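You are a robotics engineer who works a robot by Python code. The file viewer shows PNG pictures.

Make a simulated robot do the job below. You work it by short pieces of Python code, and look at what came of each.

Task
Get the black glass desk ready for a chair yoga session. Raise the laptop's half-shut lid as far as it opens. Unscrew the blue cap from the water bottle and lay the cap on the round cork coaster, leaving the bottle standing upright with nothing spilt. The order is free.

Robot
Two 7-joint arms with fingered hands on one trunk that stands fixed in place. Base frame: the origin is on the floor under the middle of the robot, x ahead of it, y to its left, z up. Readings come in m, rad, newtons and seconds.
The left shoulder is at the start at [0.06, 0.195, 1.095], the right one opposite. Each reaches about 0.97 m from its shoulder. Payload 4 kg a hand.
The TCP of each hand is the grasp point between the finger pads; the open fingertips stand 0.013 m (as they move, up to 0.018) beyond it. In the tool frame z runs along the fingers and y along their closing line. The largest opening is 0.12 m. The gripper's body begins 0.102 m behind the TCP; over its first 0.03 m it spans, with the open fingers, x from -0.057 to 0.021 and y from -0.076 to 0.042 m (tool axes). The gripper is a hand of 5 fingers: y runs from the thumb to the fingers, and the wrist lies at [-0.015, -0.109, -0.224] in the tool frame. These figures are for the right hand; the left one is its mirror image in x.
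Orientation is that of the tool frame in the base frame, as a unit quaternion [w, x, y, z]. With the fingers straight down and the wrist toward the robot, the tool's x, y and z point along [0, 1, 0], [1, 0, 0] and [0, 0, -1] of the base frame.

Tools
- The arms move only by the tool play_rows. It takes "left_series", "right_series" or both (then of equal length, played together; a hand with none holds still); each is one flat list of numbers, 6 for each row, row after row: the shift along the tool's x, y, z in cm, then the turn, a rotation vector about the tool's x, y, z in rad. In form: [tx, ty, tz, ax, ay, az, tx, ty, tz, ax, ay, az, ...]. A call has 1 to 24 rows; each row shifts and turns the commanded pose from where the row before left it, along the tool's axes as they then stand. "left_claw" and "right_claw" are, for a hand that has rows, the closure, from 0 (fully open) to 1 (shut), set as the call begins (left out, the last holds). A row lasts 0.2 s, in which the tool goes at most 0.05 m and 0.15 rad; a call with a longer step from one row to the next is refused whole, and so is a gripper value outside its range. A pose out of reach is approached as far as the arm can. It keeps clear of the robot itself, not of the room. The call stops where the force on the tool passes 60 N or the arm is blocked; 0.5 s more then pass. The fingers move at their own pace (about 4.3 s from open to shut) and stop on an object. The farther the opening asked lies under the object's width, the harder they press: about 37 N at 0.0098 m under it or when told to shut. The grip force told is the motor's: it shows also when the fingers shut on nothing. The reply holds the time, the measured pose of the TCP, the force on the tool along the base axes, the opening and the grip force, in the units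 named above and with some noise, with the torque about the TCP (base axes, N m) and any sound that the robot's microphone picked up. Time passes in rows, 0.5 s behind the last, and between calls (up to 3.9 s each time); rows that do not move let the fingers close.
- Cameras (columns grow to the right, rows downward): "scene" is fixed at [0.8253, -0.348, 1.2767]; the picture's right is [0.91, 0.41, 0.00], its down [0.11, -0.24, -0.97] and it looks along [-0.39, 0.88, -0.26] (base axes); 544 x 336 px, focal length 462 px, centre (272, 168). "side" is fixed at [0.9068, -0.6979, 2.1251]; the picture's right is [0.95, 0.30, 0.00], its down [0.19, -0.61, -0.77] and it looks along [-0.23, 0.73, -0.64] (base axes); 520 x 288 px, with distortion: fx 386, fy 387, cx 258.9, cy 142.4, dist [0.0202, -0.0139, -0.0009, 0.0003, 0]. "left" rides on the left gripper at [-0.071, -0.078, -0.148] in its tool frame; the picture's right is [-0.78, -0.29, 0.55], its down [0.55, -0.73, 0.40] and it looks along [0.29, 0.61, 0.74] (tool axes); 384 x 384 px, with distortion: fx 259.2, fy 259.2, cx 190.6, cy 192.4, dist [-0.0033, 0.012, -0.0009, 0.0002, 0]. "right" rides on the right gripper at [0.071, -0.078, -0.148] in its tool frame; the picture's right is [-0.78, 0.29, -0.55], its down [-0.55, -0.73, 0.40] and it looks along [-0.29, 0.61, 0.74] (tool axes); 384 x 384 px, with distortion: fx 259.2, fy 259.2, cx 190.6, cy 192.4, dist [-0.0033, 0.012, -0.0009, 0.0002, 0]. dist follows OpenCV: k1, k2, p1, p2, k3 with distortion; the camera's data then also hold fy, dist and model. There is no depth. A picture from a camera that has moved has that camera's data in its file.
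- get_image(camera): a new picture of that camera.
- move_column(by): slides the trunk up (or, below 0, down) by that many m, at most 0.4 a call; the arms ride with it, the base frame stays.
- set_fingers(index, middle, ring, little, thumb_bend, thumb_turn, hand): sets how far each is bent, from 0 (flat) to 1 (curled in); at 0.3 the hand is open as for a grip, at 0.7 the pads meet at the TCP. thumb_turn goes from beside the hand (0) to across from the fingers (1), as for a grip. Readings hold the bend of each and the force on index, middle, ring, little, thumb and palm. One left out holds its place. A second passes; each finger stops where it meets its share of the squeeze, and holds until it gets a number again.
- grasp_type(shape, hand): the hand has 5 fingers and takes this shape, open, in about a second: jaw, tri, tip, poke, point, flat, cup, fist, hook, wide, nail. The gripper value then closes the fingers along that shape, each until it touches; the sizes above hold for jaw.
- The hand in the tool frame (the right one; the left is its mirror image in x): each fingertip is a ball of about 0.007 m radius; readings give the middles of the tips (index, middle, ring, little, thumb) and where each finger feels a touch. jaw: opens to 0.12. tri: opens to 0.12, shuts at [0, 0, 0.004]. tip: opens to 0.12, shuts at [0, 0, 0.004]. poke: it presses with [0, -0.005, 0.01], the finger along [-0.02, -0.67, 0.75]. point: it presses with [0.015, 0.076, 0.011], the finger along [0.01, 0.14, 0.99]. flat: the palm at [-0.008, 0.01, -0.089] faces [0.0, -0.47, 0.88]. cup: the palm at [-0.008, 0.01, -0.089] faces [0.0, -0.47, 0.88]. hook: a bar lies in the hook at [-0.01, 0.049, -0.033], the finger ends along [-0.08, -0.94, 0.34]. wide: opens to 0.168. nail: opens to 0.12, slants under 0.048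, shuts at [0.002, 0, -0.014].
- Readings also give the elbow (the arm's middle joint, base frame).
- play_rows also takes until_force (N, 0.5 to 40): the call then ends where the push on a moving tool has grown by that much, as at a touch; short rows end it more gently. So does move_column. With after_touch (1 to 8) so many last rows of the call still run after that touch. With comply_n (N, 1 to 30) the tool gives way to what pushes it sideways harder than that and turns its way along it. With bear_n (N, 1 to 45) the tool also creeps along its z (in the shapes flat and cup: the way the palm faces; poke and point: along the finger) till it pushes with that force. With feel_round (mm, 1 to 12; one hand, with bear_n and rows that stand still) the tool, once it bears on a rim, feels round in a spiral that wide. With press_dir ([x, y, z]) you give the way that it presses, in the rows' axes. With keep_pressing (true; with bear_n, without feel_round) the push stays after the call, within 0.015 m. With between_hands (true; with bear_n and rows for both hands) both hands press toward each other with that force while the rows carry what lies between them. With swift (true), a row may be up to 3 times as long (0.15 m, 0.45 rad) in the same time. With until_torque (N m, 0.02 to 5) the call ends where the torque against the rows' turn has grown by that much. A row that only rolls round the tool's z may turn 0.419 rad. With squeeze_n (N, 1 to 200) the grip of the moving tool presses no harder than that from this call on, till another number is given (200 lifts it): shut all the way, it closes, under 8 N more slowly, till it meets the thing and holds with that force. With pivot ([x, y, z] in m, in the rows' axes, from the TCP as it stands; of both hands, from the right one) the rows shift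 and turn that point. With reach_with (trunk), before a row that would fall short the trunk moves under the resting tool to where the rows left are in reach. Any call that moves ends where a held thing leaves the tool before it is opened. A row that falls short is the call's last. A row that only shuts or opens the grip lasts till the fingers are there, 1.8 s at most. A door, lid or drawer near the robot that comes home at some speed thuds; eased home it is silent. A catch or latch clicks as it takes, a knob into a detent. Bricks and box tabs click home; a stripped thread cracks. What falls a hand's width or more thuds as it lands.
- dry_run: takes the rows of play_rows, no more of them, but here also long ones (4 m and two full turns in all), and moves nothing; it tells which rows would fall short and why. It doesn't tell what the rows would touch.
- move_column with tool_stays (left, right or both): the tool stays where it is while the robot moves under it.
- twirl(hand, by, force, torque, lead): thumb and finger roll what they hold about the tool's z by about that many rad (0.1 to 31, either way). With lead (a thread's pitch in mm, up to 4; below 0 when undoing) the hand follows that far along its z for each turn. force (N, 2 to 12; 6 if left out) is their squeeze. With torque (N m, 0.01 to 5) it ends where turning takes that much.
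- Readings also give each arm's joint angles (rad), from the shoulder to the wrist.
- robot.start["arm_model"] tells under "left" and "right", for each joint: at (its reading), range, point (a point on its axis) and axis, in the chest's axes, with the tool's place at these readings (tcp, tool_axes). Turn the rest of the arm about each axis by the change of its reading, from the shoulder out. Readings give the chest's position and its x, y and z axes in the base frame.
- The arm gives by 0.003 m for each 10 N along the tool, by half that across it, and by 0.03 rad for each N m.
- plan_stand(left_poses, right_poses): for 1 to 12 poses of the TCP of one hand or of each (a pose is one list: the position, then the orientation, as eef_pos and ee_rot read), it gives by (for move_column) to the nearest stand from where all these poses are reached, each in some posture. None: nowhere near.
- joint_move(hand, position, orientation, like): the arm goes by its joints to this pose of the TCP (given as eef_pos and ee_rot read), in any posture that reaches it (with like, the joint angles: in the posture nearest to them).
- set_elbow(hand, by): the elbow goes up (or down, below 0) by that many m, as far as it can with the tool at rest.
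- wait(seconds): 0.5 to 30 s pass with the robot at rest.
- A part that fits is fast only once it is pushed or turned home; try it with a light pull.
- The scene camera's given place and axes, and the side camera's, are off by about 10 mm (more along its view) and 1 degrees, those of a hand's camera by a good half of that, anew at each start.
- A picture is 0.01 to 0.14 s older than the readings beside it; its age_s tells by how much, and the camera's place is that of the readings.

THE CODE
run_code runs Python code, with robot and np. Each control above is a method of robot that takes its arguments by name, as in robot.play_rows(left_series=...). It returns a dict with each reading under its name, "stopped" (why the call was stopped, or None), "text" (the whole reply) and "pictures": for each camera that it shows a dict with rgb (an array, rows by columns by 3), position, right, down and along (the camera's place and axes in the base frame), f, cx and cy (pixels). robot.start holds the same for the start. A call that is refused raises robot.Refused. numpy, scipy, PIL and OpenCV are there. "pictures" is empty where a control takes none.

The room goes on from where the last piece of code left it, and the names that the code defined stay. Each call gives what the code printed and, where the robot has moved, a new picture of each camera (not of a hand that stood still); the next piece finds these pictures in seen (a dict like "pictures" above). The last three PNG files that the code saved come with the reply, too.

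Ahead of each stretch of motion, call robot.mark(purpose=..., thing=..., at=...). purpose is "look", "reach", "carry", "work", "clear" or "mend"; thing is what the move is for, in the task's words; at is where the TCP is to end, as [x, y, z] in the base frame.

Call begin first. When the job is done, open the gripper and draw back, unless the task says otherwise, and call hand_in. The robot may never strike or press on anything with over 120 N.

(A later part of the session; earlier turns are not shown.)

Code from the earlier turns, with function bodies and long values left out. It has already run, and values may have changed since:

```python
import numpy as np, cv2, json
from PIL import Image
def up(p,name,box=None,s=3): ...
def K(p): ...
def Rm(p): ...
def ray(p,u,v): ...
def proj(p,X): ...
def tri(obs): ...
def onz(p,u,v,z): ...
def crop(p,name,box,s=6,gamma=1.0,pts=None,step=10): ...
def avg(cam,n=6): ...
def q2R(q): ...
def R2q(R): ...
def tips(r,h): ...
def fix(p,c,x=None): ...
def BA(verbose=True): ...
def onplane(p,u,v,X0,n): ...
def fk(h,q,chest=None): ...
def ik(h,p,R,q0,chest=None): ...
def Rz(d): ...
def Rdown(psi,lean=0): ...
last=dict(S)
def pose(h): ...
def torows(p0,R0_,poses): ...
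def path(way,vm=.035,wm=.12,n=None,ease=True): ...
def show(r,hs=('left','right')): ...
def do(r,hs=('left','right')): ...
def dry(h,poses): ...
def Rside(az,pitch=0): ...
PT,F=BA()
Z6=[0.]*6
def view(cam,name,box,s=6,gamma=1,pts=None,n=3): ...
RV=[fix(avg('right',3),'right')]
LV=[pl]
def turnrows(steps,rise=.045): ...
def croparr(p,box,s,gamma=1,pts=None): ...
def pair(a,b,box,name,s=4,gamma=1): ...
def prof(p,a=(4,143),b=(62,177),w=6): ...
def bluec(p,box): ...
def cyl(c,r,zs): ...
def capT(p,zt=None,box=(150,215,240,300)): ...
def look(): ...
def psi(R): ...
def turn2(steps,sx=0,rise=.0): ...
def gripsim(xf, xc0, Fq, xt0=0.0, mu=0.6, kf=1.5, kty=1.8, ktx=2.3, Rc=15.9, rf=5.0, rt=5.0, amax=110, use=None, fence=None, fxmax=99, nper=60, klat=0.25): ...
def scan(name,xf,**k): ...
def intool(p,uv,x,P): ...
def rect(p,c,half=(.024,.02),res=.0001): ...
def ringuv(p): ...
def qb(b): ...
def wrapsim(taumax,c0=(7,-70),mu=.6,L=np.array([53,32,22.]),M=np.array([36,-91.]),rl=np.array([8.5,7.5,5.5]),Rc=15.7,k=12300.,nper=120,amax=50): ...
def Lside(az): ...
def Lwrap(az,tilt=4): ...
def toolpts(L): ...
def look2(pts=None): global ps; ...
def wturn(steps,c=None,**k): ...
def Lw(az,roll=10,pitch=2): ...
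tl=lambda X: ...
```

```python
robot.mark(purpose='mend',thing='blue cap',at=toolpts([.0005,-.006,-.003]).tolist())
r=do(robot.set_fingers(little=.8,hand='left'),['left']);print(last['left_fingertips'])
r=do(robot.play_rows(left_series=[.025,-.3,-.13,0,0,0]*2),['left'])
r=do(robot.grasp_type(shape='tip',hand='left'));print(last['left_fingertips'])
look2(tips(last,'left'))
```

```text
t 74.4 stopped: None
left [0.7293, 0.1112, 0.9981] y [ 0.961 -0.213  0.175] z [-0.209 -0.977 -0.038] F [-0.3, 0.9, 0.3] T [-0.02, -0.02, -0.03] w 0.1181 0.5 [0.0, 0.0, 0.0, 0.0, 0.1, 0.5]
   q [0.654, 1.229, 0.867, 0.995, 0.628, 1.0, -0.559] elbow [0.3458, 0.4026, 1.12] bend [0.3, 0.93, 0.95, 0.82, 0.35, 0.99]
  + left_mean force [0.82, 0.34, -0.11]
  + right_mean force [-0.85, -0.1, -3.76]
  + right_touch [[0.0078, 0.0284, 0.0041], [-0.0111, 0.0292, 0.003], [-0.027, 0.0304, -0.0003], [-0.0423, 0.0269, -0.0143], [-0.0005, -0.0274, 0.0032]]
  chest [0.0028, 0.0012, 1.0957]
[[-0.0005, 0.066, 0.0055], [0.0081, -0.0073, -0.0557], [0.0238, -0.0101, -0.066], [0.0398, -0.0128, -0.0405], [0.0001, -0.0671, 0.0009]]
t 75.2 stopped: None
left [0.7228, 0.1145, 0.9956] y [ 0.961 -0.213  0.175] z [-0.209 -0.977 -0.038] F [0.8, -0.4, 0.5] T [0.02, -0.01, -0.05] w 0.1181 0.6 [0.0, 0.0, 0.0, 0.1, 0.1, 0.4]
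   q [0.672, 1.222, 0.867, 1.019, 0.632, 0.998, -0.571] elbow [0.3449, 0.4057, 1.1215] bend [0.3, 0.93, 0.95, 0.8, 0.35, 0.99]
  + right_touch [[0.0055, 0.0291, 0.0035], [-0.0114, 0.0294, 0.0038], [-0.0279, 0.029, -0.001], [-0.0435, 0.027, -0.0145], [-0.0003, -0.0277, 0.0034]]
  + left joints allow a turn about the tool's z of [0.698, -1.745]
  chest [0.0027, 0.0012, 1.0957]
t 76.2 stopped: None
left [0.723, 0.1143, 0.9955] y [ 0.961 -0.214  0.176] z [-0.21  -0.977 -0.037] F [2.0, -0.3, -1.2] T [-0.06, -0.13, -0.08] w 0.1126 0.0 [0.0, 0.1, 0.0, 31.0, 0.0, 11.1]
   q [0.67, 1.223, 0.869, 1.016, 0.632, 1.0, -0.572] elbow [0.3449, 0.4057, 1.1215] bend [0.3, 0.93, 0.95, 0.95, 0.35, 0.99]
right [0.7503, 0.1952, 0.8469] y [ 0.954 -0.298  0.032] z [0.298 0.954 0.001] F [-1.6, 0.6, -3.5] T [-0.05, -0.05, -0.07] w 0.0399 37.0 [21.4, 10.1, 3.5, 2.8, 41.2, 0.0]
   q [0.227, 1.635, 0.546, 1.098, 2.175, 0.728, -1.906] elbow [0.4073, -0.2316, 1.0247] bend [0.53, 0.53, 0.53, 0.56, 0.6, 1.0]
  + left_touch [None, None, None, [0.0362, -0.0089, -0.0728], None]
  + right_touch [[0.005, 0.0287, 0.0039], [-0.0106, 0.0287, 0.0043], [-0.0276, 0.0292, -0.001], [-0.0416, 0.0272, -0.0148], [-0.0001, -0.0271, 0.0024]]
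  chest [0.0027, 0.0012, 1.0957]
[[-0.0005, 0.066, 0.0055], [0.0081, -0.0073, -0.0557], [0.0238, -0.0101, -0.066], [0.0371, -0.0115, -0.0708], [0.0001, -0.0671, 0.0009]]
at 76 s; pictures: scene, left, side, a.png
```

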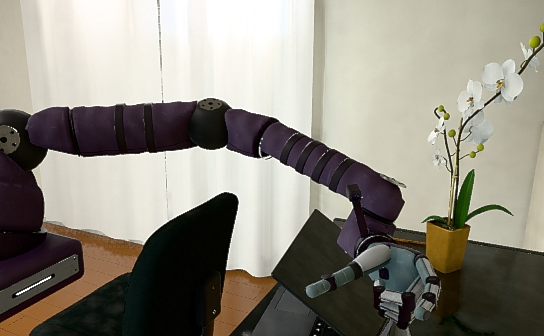

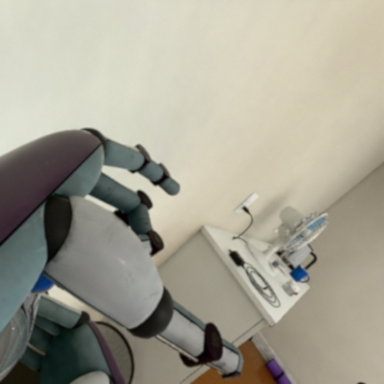

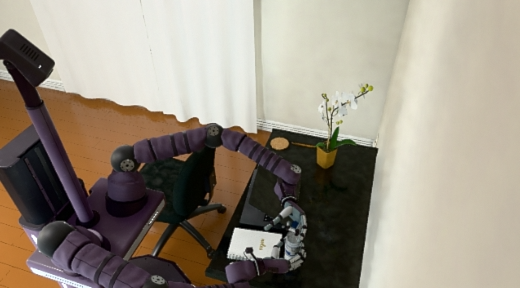

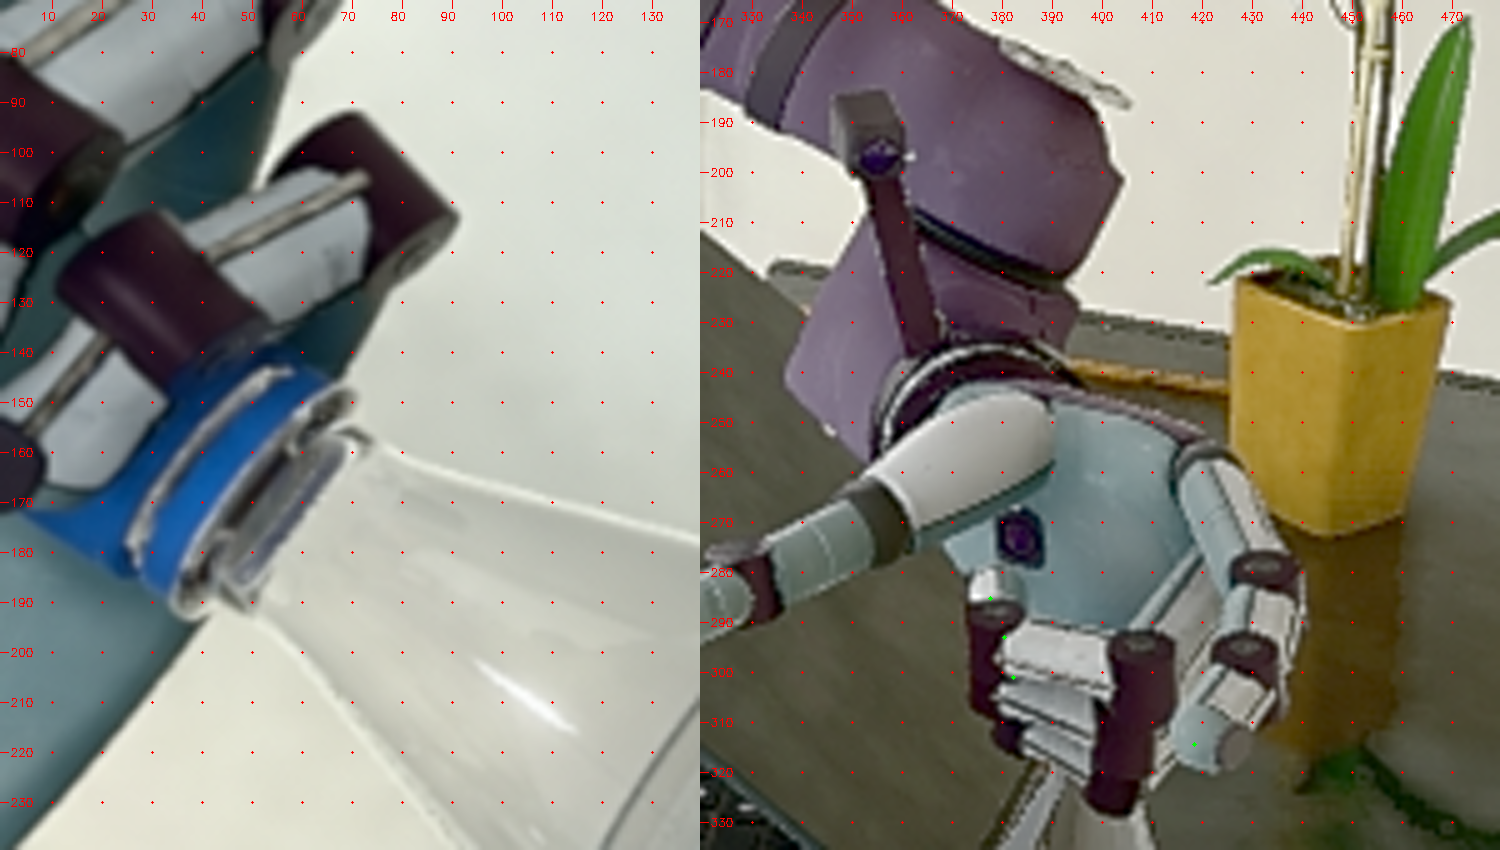

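```python
robot.mark(purpose='reach',thing='blue cap',at=pose('left')[0].tolist())
r=do(robot.play_rows(left_series=Z6*16,left_claw=1));print(last['left_fingertips'])
look2(tips(last,'left'))
```

```text
t 85.1 stopped: None
left [0.723, 0.1142, 0.9956] y [ 0.961 -0.21   0.179] z [-0.207 -0.978 -0.036] F [1.7, 0.1, -0.5] T [-0.07, -0.14, -0.06] w 0.0082 13.9 [0.0, 0.0, 0.0, 21.6, 0.1, 8.8]
   q [0.67, 1.225, 0.871, 1.014, 0.632, 1.002, -0.574] elbow [0.3445, 0.4067, 1.1195] bend [0.74, 1.0, 1.0, 0.96, 0.63, 1.0]
right [0.7504, 0.195, 0.8468] y [ 0.954 -0.299  0.036] z [ 0.3    0.954 -0.002] F [-2.4, 1.0, -3.6] T [0.02, -0.15, -0.08] w 0.0399 37.2 [20.9, 10.1, 3.9, 2.9, 41.9, 0.1]
   q [0.227, 1.637, 0.546, 1.098, 2.176, 0.731, -1.911] elbow [0.4073, -0.2316, 1.0247] bend [0.53, 0.53, 0.53, 0.56, 0.6, 1.0]
  + left_mean force [1.75, -0.48, -0.87]
  + left_touch [None, None, None, [0.037, -0.0095, -0.0735], None]
  + right_mean force [-1.81, 0.37, -3.35]
  + right_touch [[0.0065, 0.0285, 0.0042], [-0.0101, 0.0289, 0.0046], [-0.0277, 0.0285, -0.0005], [-0.0418, 0.0268, -0.0148], [-0.0002, -0.0276, 0.0034]]
  + left joints allow a turn about the tool's z of [0.698, -1.745]
  chest [0.0027, 0.0012, 1.0957]
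[[-0.0022, -0.0066, -0.0023], [0.0085, -0.0053, -0.071], [0.0233, -0.0063, -0.078], [0.0359, -0.0129, -0.0726], [0.001, -0.0138, 0.001]]
at 85 s; pictures: scene, left, side, a.png
```

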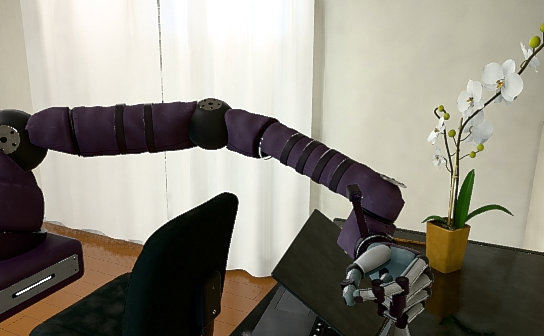

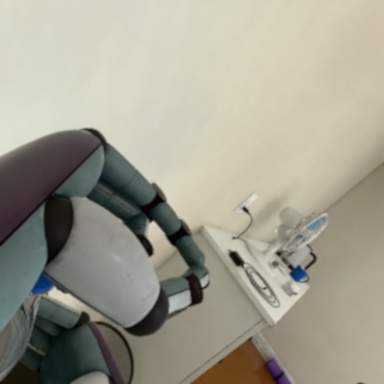

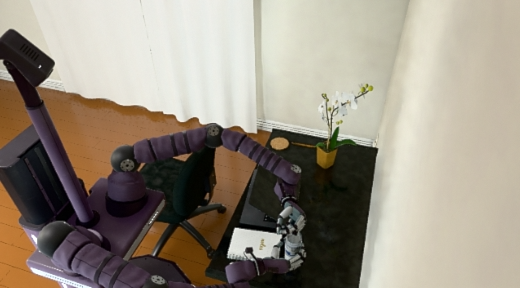

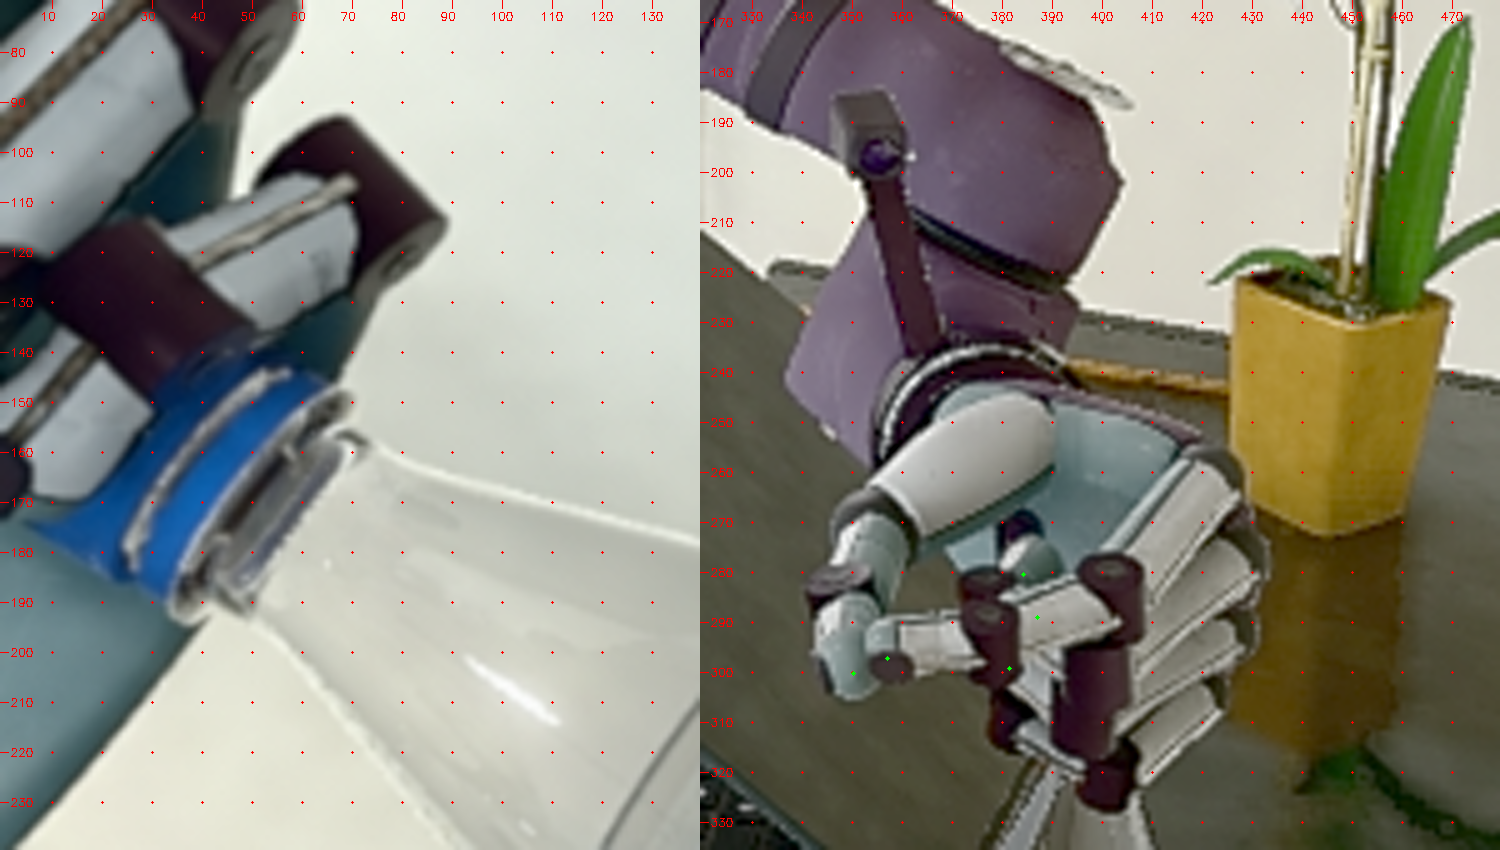

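```python
def wrows(h,d,n): 
    t=100*pose(h)[1].T@np.array(d,float)/n;return [float(v) for v in (*t,0,0,0)]*n
robot.mark(purpose='work',thing='blue cap',at=(pose('left')[0]+[0,0,-.006]).tolist())
r=do(robot.play_rows(left_series=wrows('left',[0,0,-.006],6),right_series=wrows('right',[0,0,-.006],6),until_force=3.5));print(last['left_fingertips'])
look2(tips(last,'left'))
```

```text
t 87.2 stopped: stopped in row 6 (left hand): the force on the tool changed by as much as was asked; the commanded pose now lies on the row's line, as far along as the tool got
left [0.7237, 0.1133, 0.9925] y [ 0.959 -0.216  0.185] z [-0.211 -0.976 -0.046] F [1.0, -0.8, 1.9] T [0.04, -0.15, -0.04] w 0.0078 36.4 [0.1, 0.0, 0.1, 21.2, 0.0, 8.5]
   q [0.665, 1.232, 0.867, 1.004, 0.625, 1.007, -0.579] elbow [0.3462, 0.4041, 1.118] bend [0.74, 1.0, 1.0, 0.96, 0.63, 1.0]
right [0.7501, 0.1948, 0.8443] y [ 0.951 -0.306  0.04 ] z [0.306 0.952 0.004] F [-1.5, -0.8, 1.0] T [-0.02, -0.1, -0.15] w 0.0402 37.0 [21.4, 9.9, 3.6, 2.2, 40.6, 0.0]
   q [0.225, 1.646, 0.545, 1.084, 2.173, 0.74, -1.909] elbow [0.4049, -0.2307, 1.0203] bend [0.53, 0.53, 0.53, 0.56, 0.6, 1.0]
  + left_touch [None, None, None, [0.0373, -0.0097, -0.0725], None]
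  + right_touch [[0.0057, 0.0286, 0.0042], [-0.0113, 0.0293, 0.0039], [-0.0271, 0.0289, -0.0009], [-0.0417, 0.0271, -0.015], [0.0007, -0.028, 0.0034]]
  + left joints allow a turn about the tool's z of [0.698, -1.745]
  + right joints allow a turn about the tool's z of [2.269, -1.047]
  + stopped in row 6 (left hand) the force on the tool changed by as much as was asked; the commanded pose now lies on the row's line, as far along as the tool got
  chest [0.0034, 0.0002, 1.0952]
[[-0.0022, -0.0066, -0.0023], [0.0082, -0.0051, -0.0692], [0.0233, -0.0063, -0.078], [0.0358, -0.0127, -0.0731], [0.0011, -0.0138, 0.0004]]
at 88 s; pictures: scene, left, side, a.png
```

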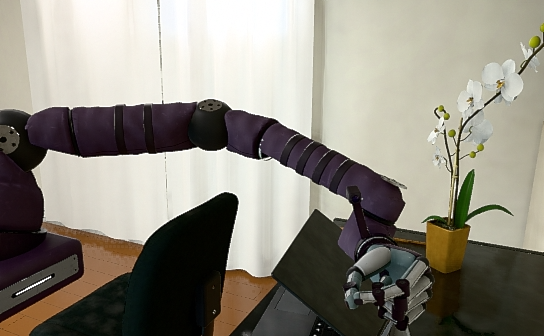

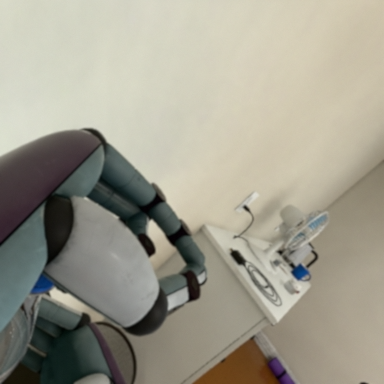

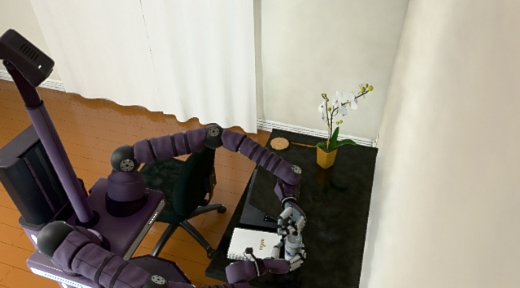

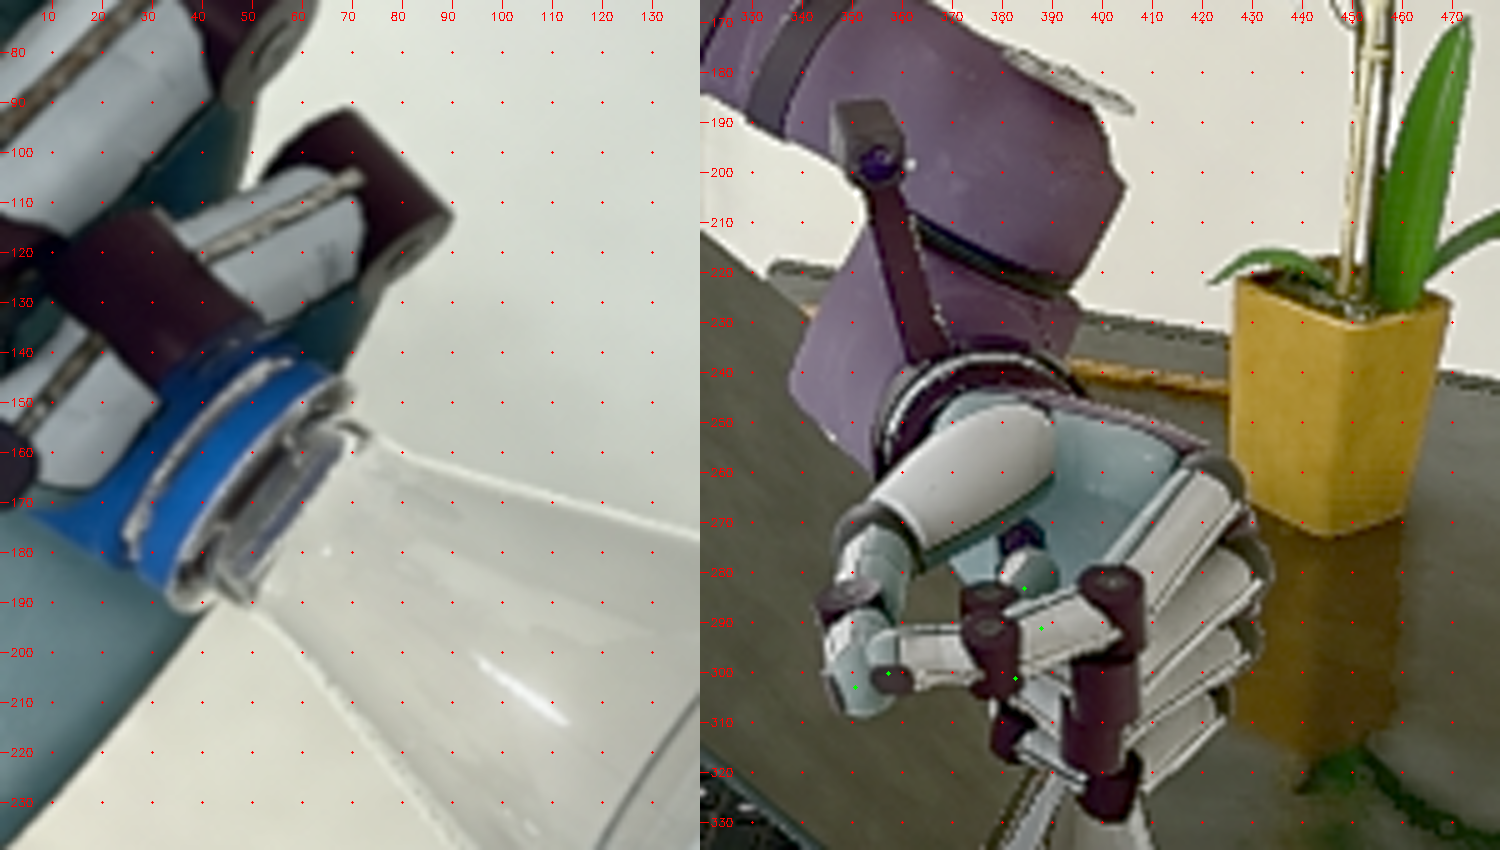

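```python
cW=np.array([.040,.003,-.083])
def pdir(): return [float(v) for v in pose('left')[1].T@np.array([0,0,-1.])]
r=wturn([0,0,0,0,.02,.04,.05,.05,.05,.04],bear_n=25,press_dir=pdir(),keep_pressing=True)
print(toolpts(cW))
```

```text
t 90.2 stopped: None
left [0.7432, 0.1062, 0.9841] y [0.982 0.01  0.19 ] z [ 0.026 -0.996 -0.084] F [-0.2, -4.7, 22.5] T [1.69, -0.08, -0.23] w 0.0139 37.0 [0.1, 0.0, 7.6, 26.2, 0.1, 10.5]
   q [0.756, 1.201, 0.927, 1.21, 0.764, 0.682, -0.791] elbow [0.3241, 0.429, 1.1251] bend [0.74, 1.0, 1.0, 0.98, 0.58, 1.0]
right [0.7494, 0.1941, 0.8452] y [ 0.955 -0.294  0.035] z [0.294 0.956 0.004] F [1.4, -0.1, -0.4] T [-0.05, -0.18, 0.13] w 0.0396 36.4 [20.3, 11.3, 5.4, 3.2, 38.9, 0.0]
   q [0.223, 1.644, 0.541, 1.077, 2.155, 0.728, -1.881] elbow [0.4073, -0.2304, 1.0207] bend [0.52, 0.52, 0.52, 0.55, 0.6, 1.0]
  + left_still pressing with 25
  + left_touch [None, None, [0.0283, -0.0071, -0.0733], [0.0368, -0.0117, -0.0743], None]
  + right_touch [[0.006, 0.0304, 0.0043], [-0.0111, 0.03, 0.0038], [-0.0266, 0.0299, -0.0007], [-0.0418, 0.0279, -0.0141], [-0.0001, -0.0263, 0.0021]]
  + left joints allow a turn about the tool's z of [1.047, -2.094]
  chest [0.0015, 0.0006, 1.0952]
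[[-0.0022, -0.0054, -0.0011], [0.0093, -0.0055, -0.0705], [0.0246, -0.0071, -0.0789], [0.0351, -0.0168, -0.0756], [0.0001, -0.0173, 0.001]]
[0.7515 0.1924 0.9525]
at 91 s; pictures: scene, left, side, a.png
```

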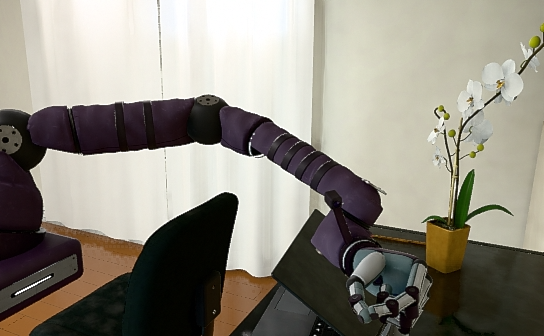

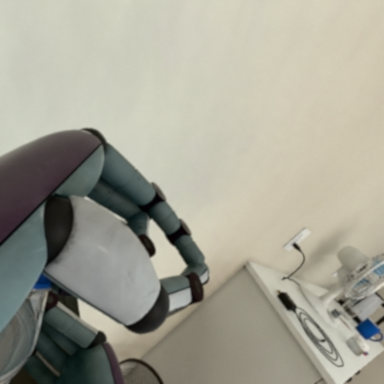

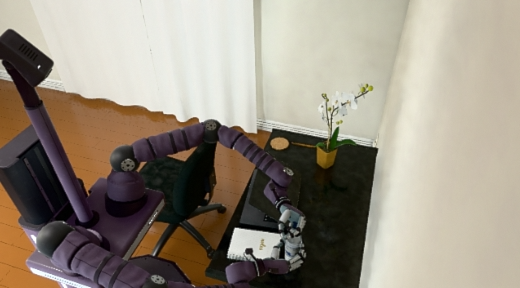

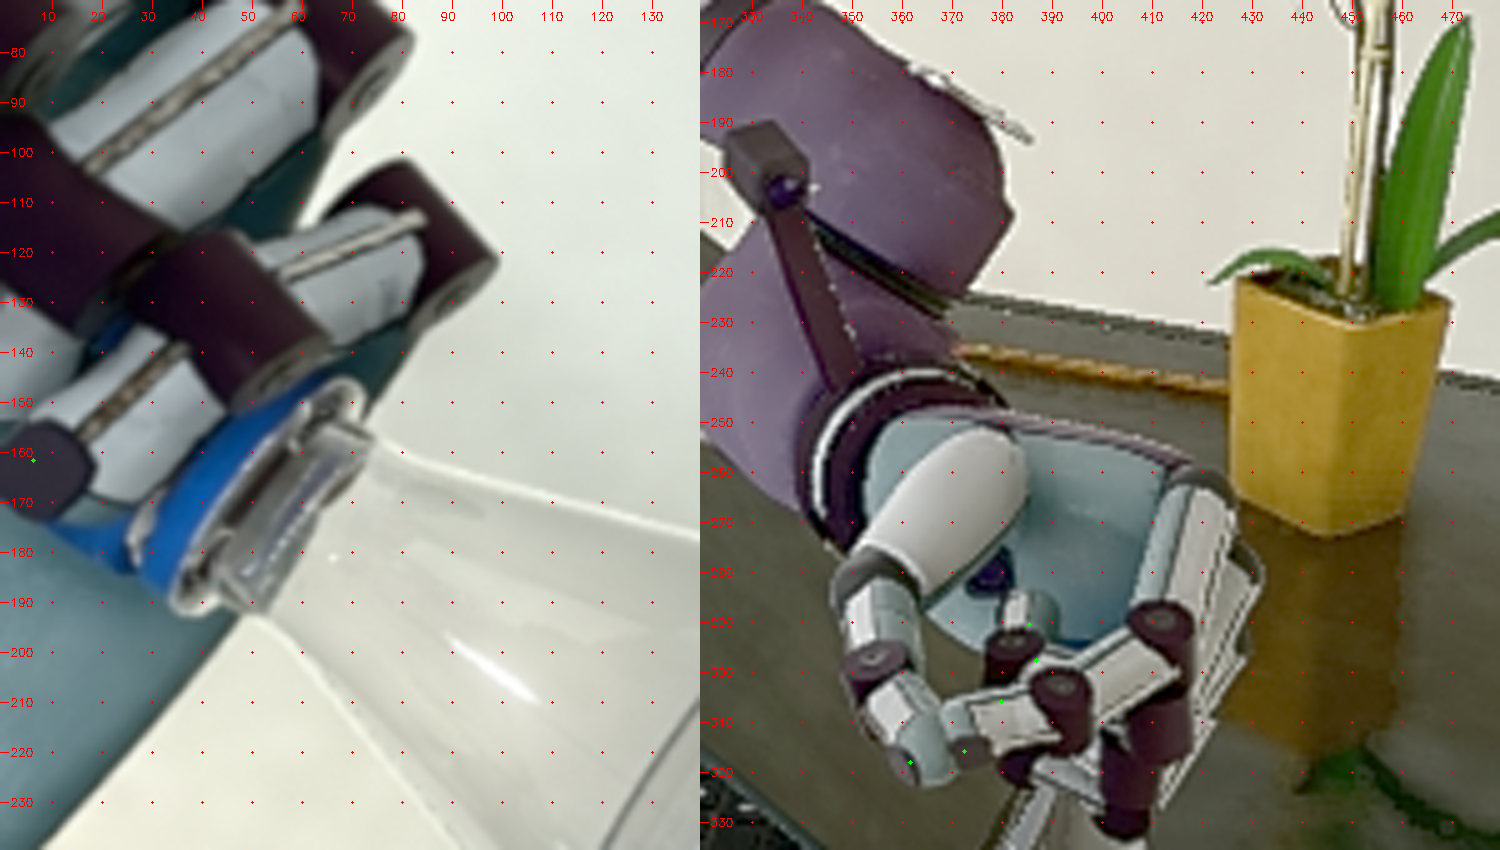

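```python
cW=np.array([.037,.001,-.084])
r=wturn([0,.03,.05,.06,.07,.07,.07,.07,.05],bear_n=42,press_dir=pdir(),keep_pressing=True)
def Tcap(): 
    c=toolpts(cW);print('cap',c,'T about cap',np.array(last['left_torque'])+np.cross(pose('left')[0]-c,last['left_wrist_force']))
Tcap()
```

```text
t 93.1 stopped: None
left [0.7808, 0.1109, 0.977] y [0.878 0.448 0.17 ] z [ 0.47  -0.873 -0.126] F [1.5, -4.6, 40.5] T [2.71, 1.58, -0.22] w 0.0165 21.6 [0.0, 0.0, 38.3, 26.1, 0.0, 13.6]
   q [1.018, 1.669, 1.511, 1.468, 1.026, -0.084, -1.646] elbow [0.279, 0.4406, 0.967] bend [0.72, 1.0, 1.0, 1.0, 0.6, 1.0]
right [0.7481, 0.1937, 0.845] y [ 0.957 -0.288  0.032] z [0.288 0.958 0.006] F [2.7, 0.6, -3.1] T [0.07, -0.19, 0.33] w 0.039 37.0 [20.8, 11.1, 6.8, 3.4, 40.3, 0.0]
   q [0.222, 1.644, 0.538, 1.066, 2.138, 0.724, -1.859] elbow [0.4035, -0.2311, 1.0201] bend [0.52, 0.52, 0.52, 0.55, 0.6, 1.0]
  + left_still pressing with 42
  + left_touch [None, None, [0.0229, -0.0103, -0.0769], [0.0461, 0.0143, -0.0789], None]
  + right_touch [[0.0057, 0.0301, 0.0048], [-0.0113, 0.0297, 0.0036], [-0.0264, 0.0304, -0.0011], [-0.0413, 0.0291, -0.0144], [-0.0012, -0.027, 0.0034]]
  + left joints allow a turn about the tool's z of [1.745, -2.618]
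  chest [0.0004, -0.0001, 1.0954]
[[-0.0026, 0.0019, 0.0024], [0.0109, -0.0038, -0.0731], [0.0211, -0.0089, -0.0836], [0.035, -0.0168, -0.0802], [0.0003, -0.0225, 0.0016]]
cap [0.7456 0.1918 0.9516] T about cap [-0.4482  0.1915 -0.2607]
at 93 s; pictures: scene, left, side, a.png
```

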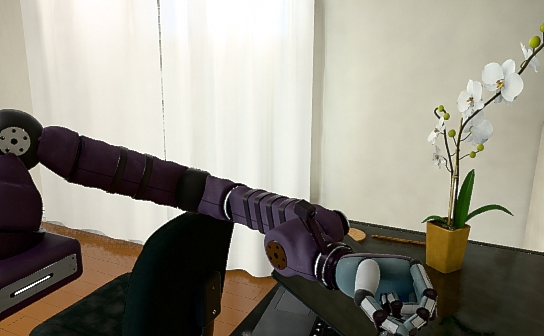

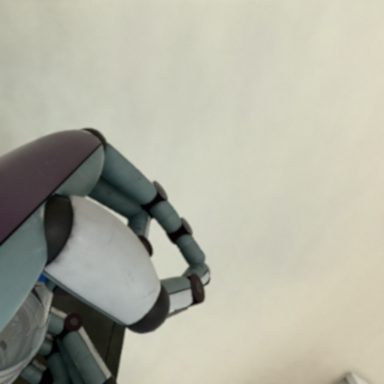

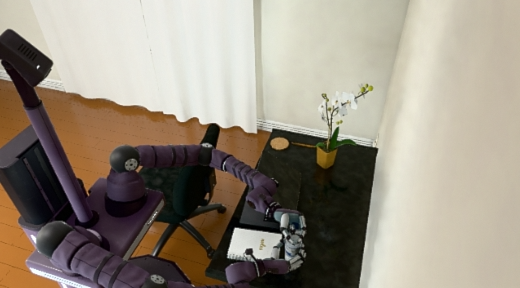

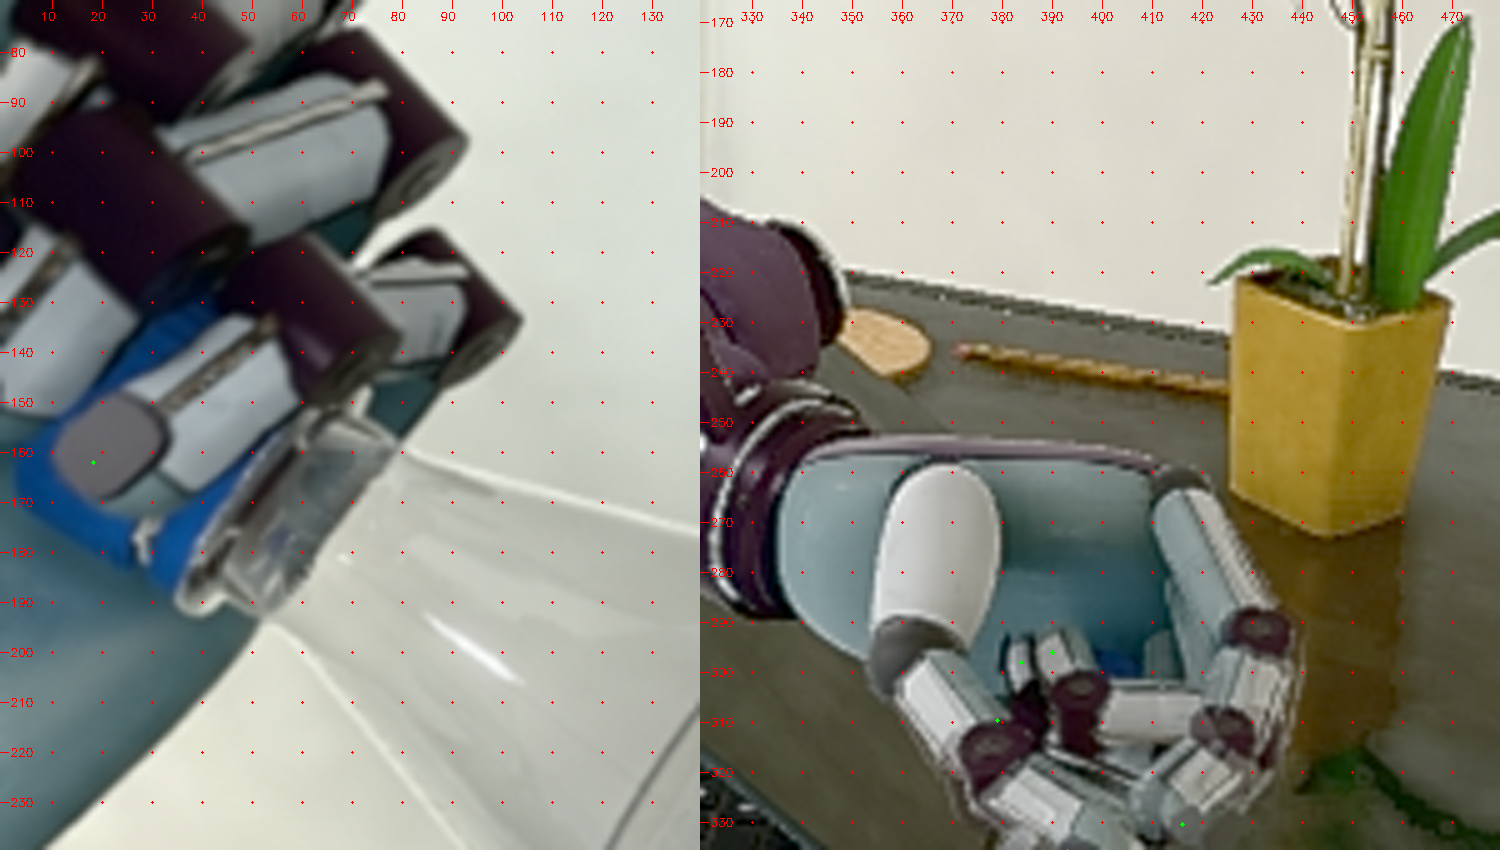

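```python
robot.mark(purpose='mend',thing='blue cap',at=(pose('left')[0]+[0,0,.015]).tolist())
r=do(robot.play_rows(left_series=wrows('left',[0,0,.012],4)))
print(last['left_fingertips']);Tcap()
look2(tips(last,'left'))
view('scene','b.png',(220,180,400,336),s=6,gamma=.55,pts=[PT['lidR'],PT['lidL']]);
```

```text
t 94.9 stopped: None
left [0.7797, 0.113, 0.9812] y [0.876 0.459 0.151] z [ 0.475 -0.876 -0.091] F [-0.8, -5.3, 22.5] T [1.17, 1.2, -0.07] w 0.0117 13.3 [0.0, 0.0, 47.0, 34.3, 0.0, 6.3]
   q [1.025, 1.688, 1.527, 1.475, 1.028, -0.08, -1.634] elbow [0.2713, 0.4426, 0.9585] bend [0.73, 1.0, 1.0, 0.99, 0.63, 1.0]
right [0.7484, 0.1941, 0.845] y [ 0.957 -0.287  0.032] z [0.287 0.958 0.005] F [0.3, 0.7, -1.5] T [0.02, -0.2, 0.33] w 0.039 36.3 [20.2, 10.6, 6.1, 3.4, 40.0, 0.0]
   q [0.222, 1.642, 0.539, 1.072, 2.138, 0.723, -1.861] elbow [0.4033, -0.2275, 1.0223] bend [0.52, 0.52, 0.52, 0.55, 0.6, 1.0]
  + left_touch [None, None, [0.024, -0.0104, -0.0758], [0.0442, 0.0173, -0.079], None]
  + right_touch [[0.0061, 0.0303, 0.0059], [-0.0114, 0.0297, 0.0036], [-0.0269, 0.0307, -0.002], [-0.043, 0.0291, -0.0141], [-0.0012, -0.0269, 0.0029]]
  + left joints allow a turn about the tool's z of [1.92, -2.793]
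  chest [0.0016, 0.0006, 1.0955]
[[-0.0015, -0.0015, -0.0019], [0.0128, -0.0062, -0.0727], [0.0232, -0.0098, -0.0814], [0.0352, -0.0158, -0.0773], [0.0002, -0.0112, 0.0]]
cap [0.7441 0.1926 0.9525] T about cap [-0.4689  0.3754 -0.3225]
at 96 s; pictures: scene, left, side, a.png, b.png
```

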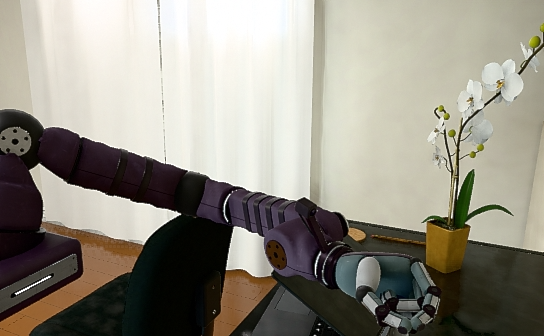

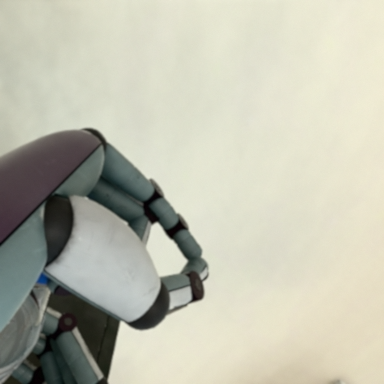

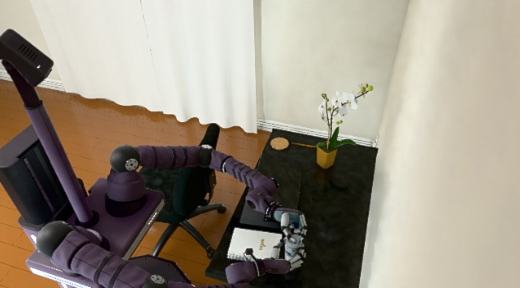

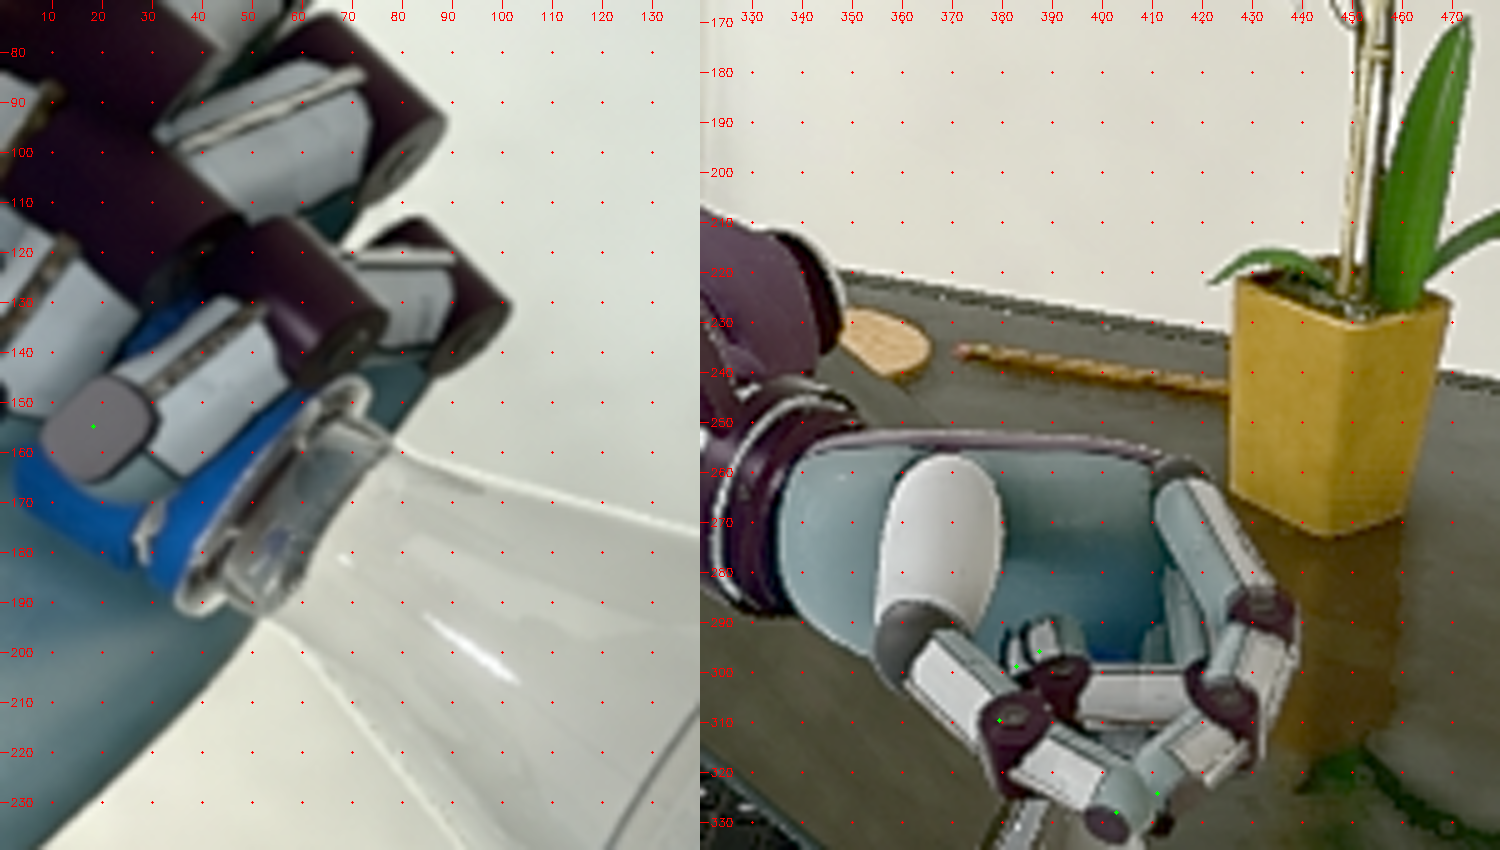

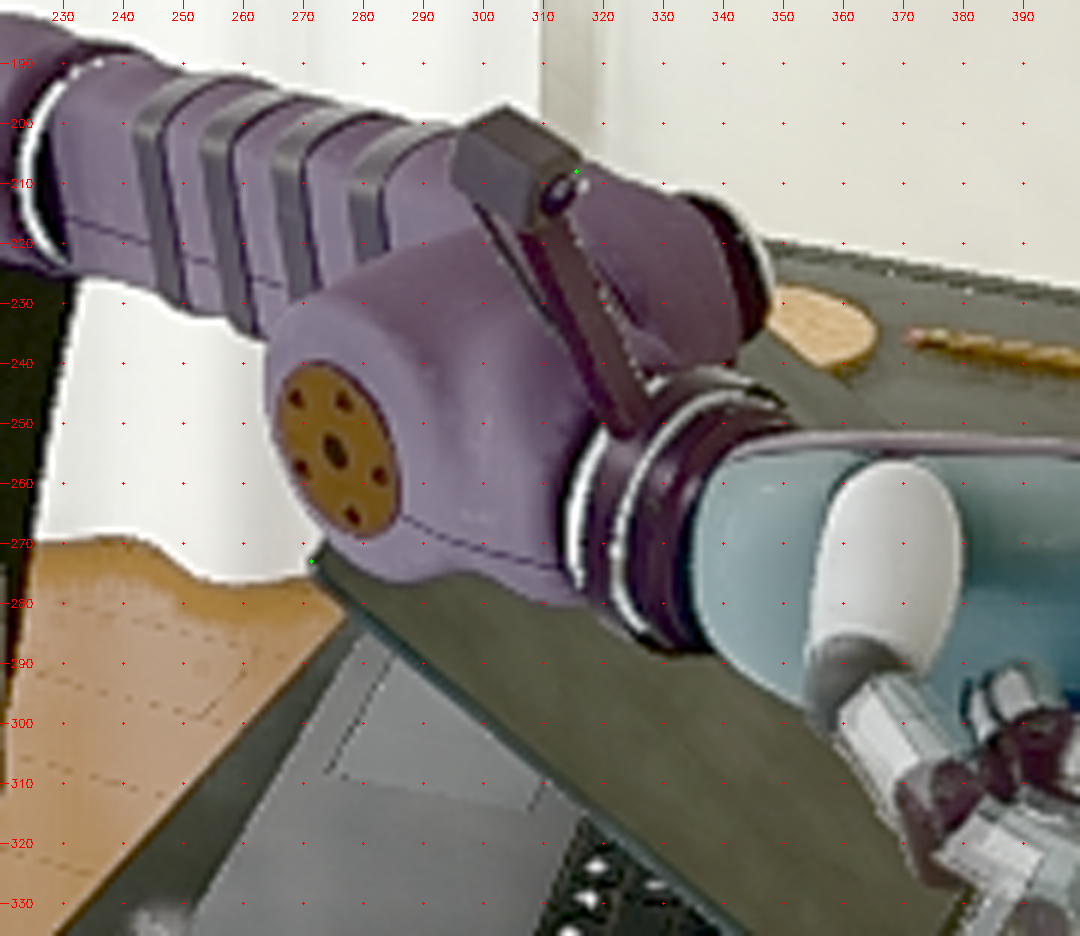

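```python
y1=np.array([.983,-.179,.031]);z1=np.array([-.177,-.982,-.064]);P2=(np.array([.7361,.1287,.9799]),np.stack([np.cross(y1,z1),y1,z1],1))
pv=RV[14]
crop(pv,'a.png',(0,30,130,200),s=7,gamma=.9)
nrm=P2[1]@np.array([0,np.cos(.5),-np.sin(.5)]);X0=P2[0]+P2[1]@np.array([0,.035,-.091])
def onprox(uv):
    X=onplane(pv,uv[0]-3.8,uv[1]-6,X0,nrm);t=1000*P2[1].T@(X-P2[0]);return np.round([t[0],np.hypot(t[1]-35,t[2]+91)],1)
for nm,uvs in [('idx seam',[(3,77),(31,93)]),('idx base',[(15,114)]),('idx pip',[(24,46),(46,63)]),('mid seam',[(43,92),(68,105)]),('mid base',[(24,117)]),('ring seam',[(65,118),(85,130)]),('ring pip',[(85,94),(101,105)]),('ring base',[(53,134),(73,146)])]: print(nm,[onprox(u) for u in uvs])
```

```text
idx seam [array([-17.1,  23. ]), array([-0.8, 25.5])]
idx base [array([-1.9,  7.7])]
idx pip [array([-16.2,  46.2]), array([-2.7, 46.6])]
mid seam [array([ 4.2, 30.8]), array([19.6, 34.1])]
mid base [array([3. , 9.6])]
ring seam [array([22.5, 25.7]), array([36.3, 27.4])]
ring pip [array([24. , 46.8]), array([35.3, 47.8])]
ring base [array([22.1, 11.7]), array([36.2, 13. ])]
at 96 s; pictures: a.png
```

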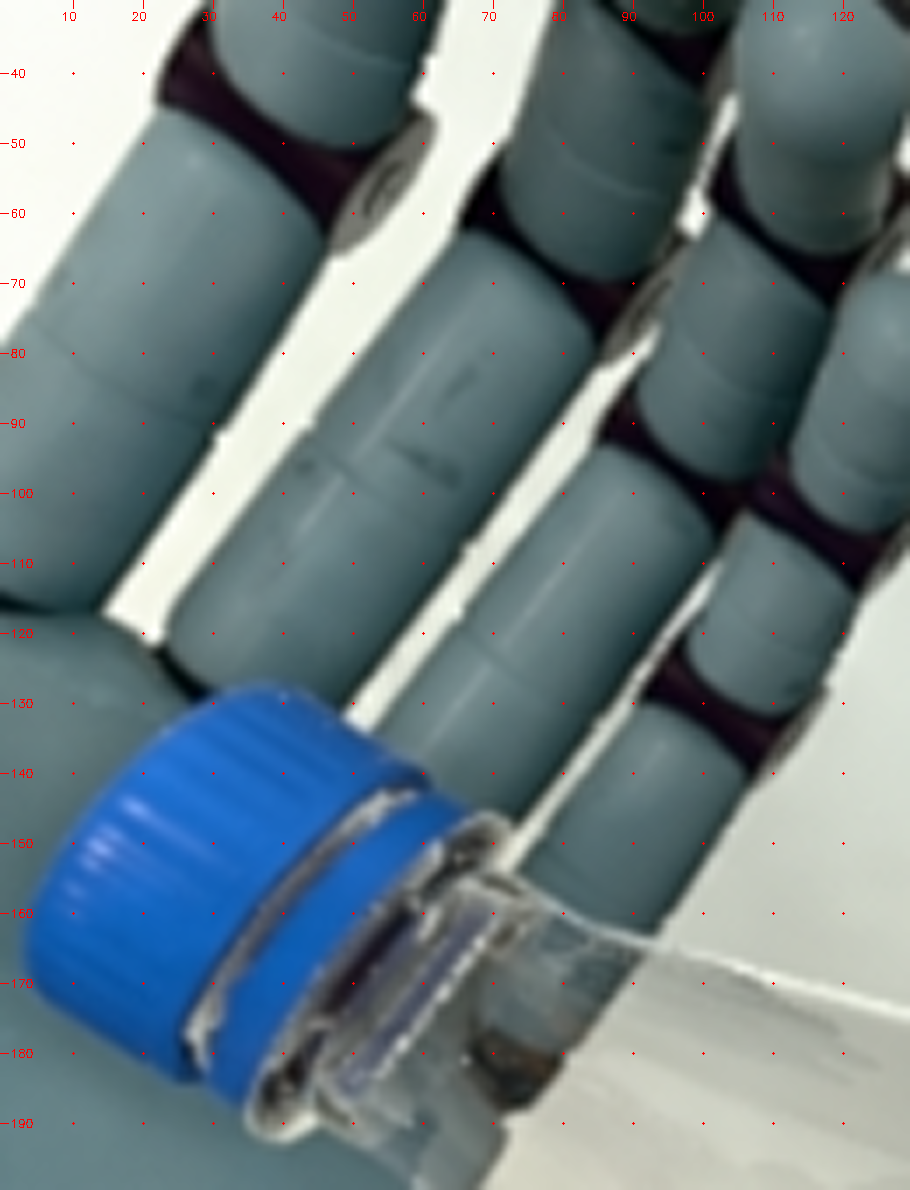

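```python
robot.mark(purpose='mend',thing='blue cap',at=(pose('left')[0]+[0,0,.01]).tolist())
r=do(robot.play_rows(left_series=wrows('left',[0,0,.012],3)),['left'])
r=do(robot.grasp_type(shape='cup',hand='left'));print(last['left_fingertips'])
look2(tips(last,'left'));print(prof(RV[-1]))
crop(RV[-1],'b.png',(0,0,220,240),s=5,gamma=.9,pts=proj(RV[-1],tips(last,'left')))
```

```text
t 96.9 stopped: None
left [0.7824, 0.1157, 0.9852] y [0.873 0.469 0.137] z [ 0.48  -0.875 -0.065] F [-1.5, -2.6, 5.4] T [0.05, 0.73, 0.05] w 0.0138 22.6 [0.1, 0.1, 35.7, 43.2, 0.0, 0.6]
   q [1.031, 1.71, 1.548, 1.478, 1.025, -0.084, -1.628] elbow [0.2712, 0.441, 0.9522] bend [0.74, 1.0, 1.0, 0.98, 0.61, 1.0]
  + left_touch [None, None, [0.0303, -0.0102, -0.0804], [0.044, 0.0162, -0.0767], None]
  + right_touch [[0.0063, 0.0302, 0.0049], [-0.012, 0.0295, 0.0042], [-0.028, 0.0311, -0.0016], [-0.0422, 0.0276, -0.0144], [0.0005, -0.0268, 0.0034]]
  + left joints allow a turn about the tool's z of [1.92, -2.793]
  chest [0.0034, 0.0003, 1.0956]
t 97.8 stopped: None
left [0.7826, 0.119, 0.9807] y [0.869 0.471 0.154] z [ 0.483 -0.874 -0.055] F [0.2, 0.8, -0.2] T [0.01, 0.02, 0.04] w 0.0504 0.1 [0.1, 0.0, 0.0, 0.2, 0.0, 0.0]
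   q [1.035, 1.714, 1.539, 1.471, 1.014, -0.054, -1.632] elbow [0.2697, 0.4409, 0.9506] bend [0.0, 0.01, 0.01, 0.04, 0.71, 0.34]
right [0.7493, 0.1948, 0.8445] y [ 0.955 -0.296  0.033] z [0.296 0.955 0.004] F [1.6, 0.7, 0.0] T [-0.04, -0.2, 0.0] w 0.0391 37.2 [20.7, 10.6, 5.2, 3.0, 39.1, 0.0]
   q [0.225, 1.641, 0.543, 1.084, 2.161, 0.73, -1.89] elbow [0.4036, -0.232, 1.0243] bend [0.52, 0.52, 0.52, 0.55, 0.6, 1.0]
  + right_touch [[0.0063, 0.0289, 0.005], [-0.012, 0.0305, 0.0045], [-0.0282, 0.0303, -0.0009], [-0.042, 0.028, -0.015], [0.0007, -0.0273, 0.0032]]
  chest [0.0039, 0.0005, 1.0955]
[[-0.0194, 0.1194, -0.0278], [0.0141, 0.1277, -0.0165], [0.0441, 0.116, -0.0231], [0.0678, 0.0888, -0.0375], [-0.0625, 0.0519, -0.0382]]
[ 5.9 35.6 38.4 48.5]
at 98 s; pictures: scene, left, side, a.png, b.png
```

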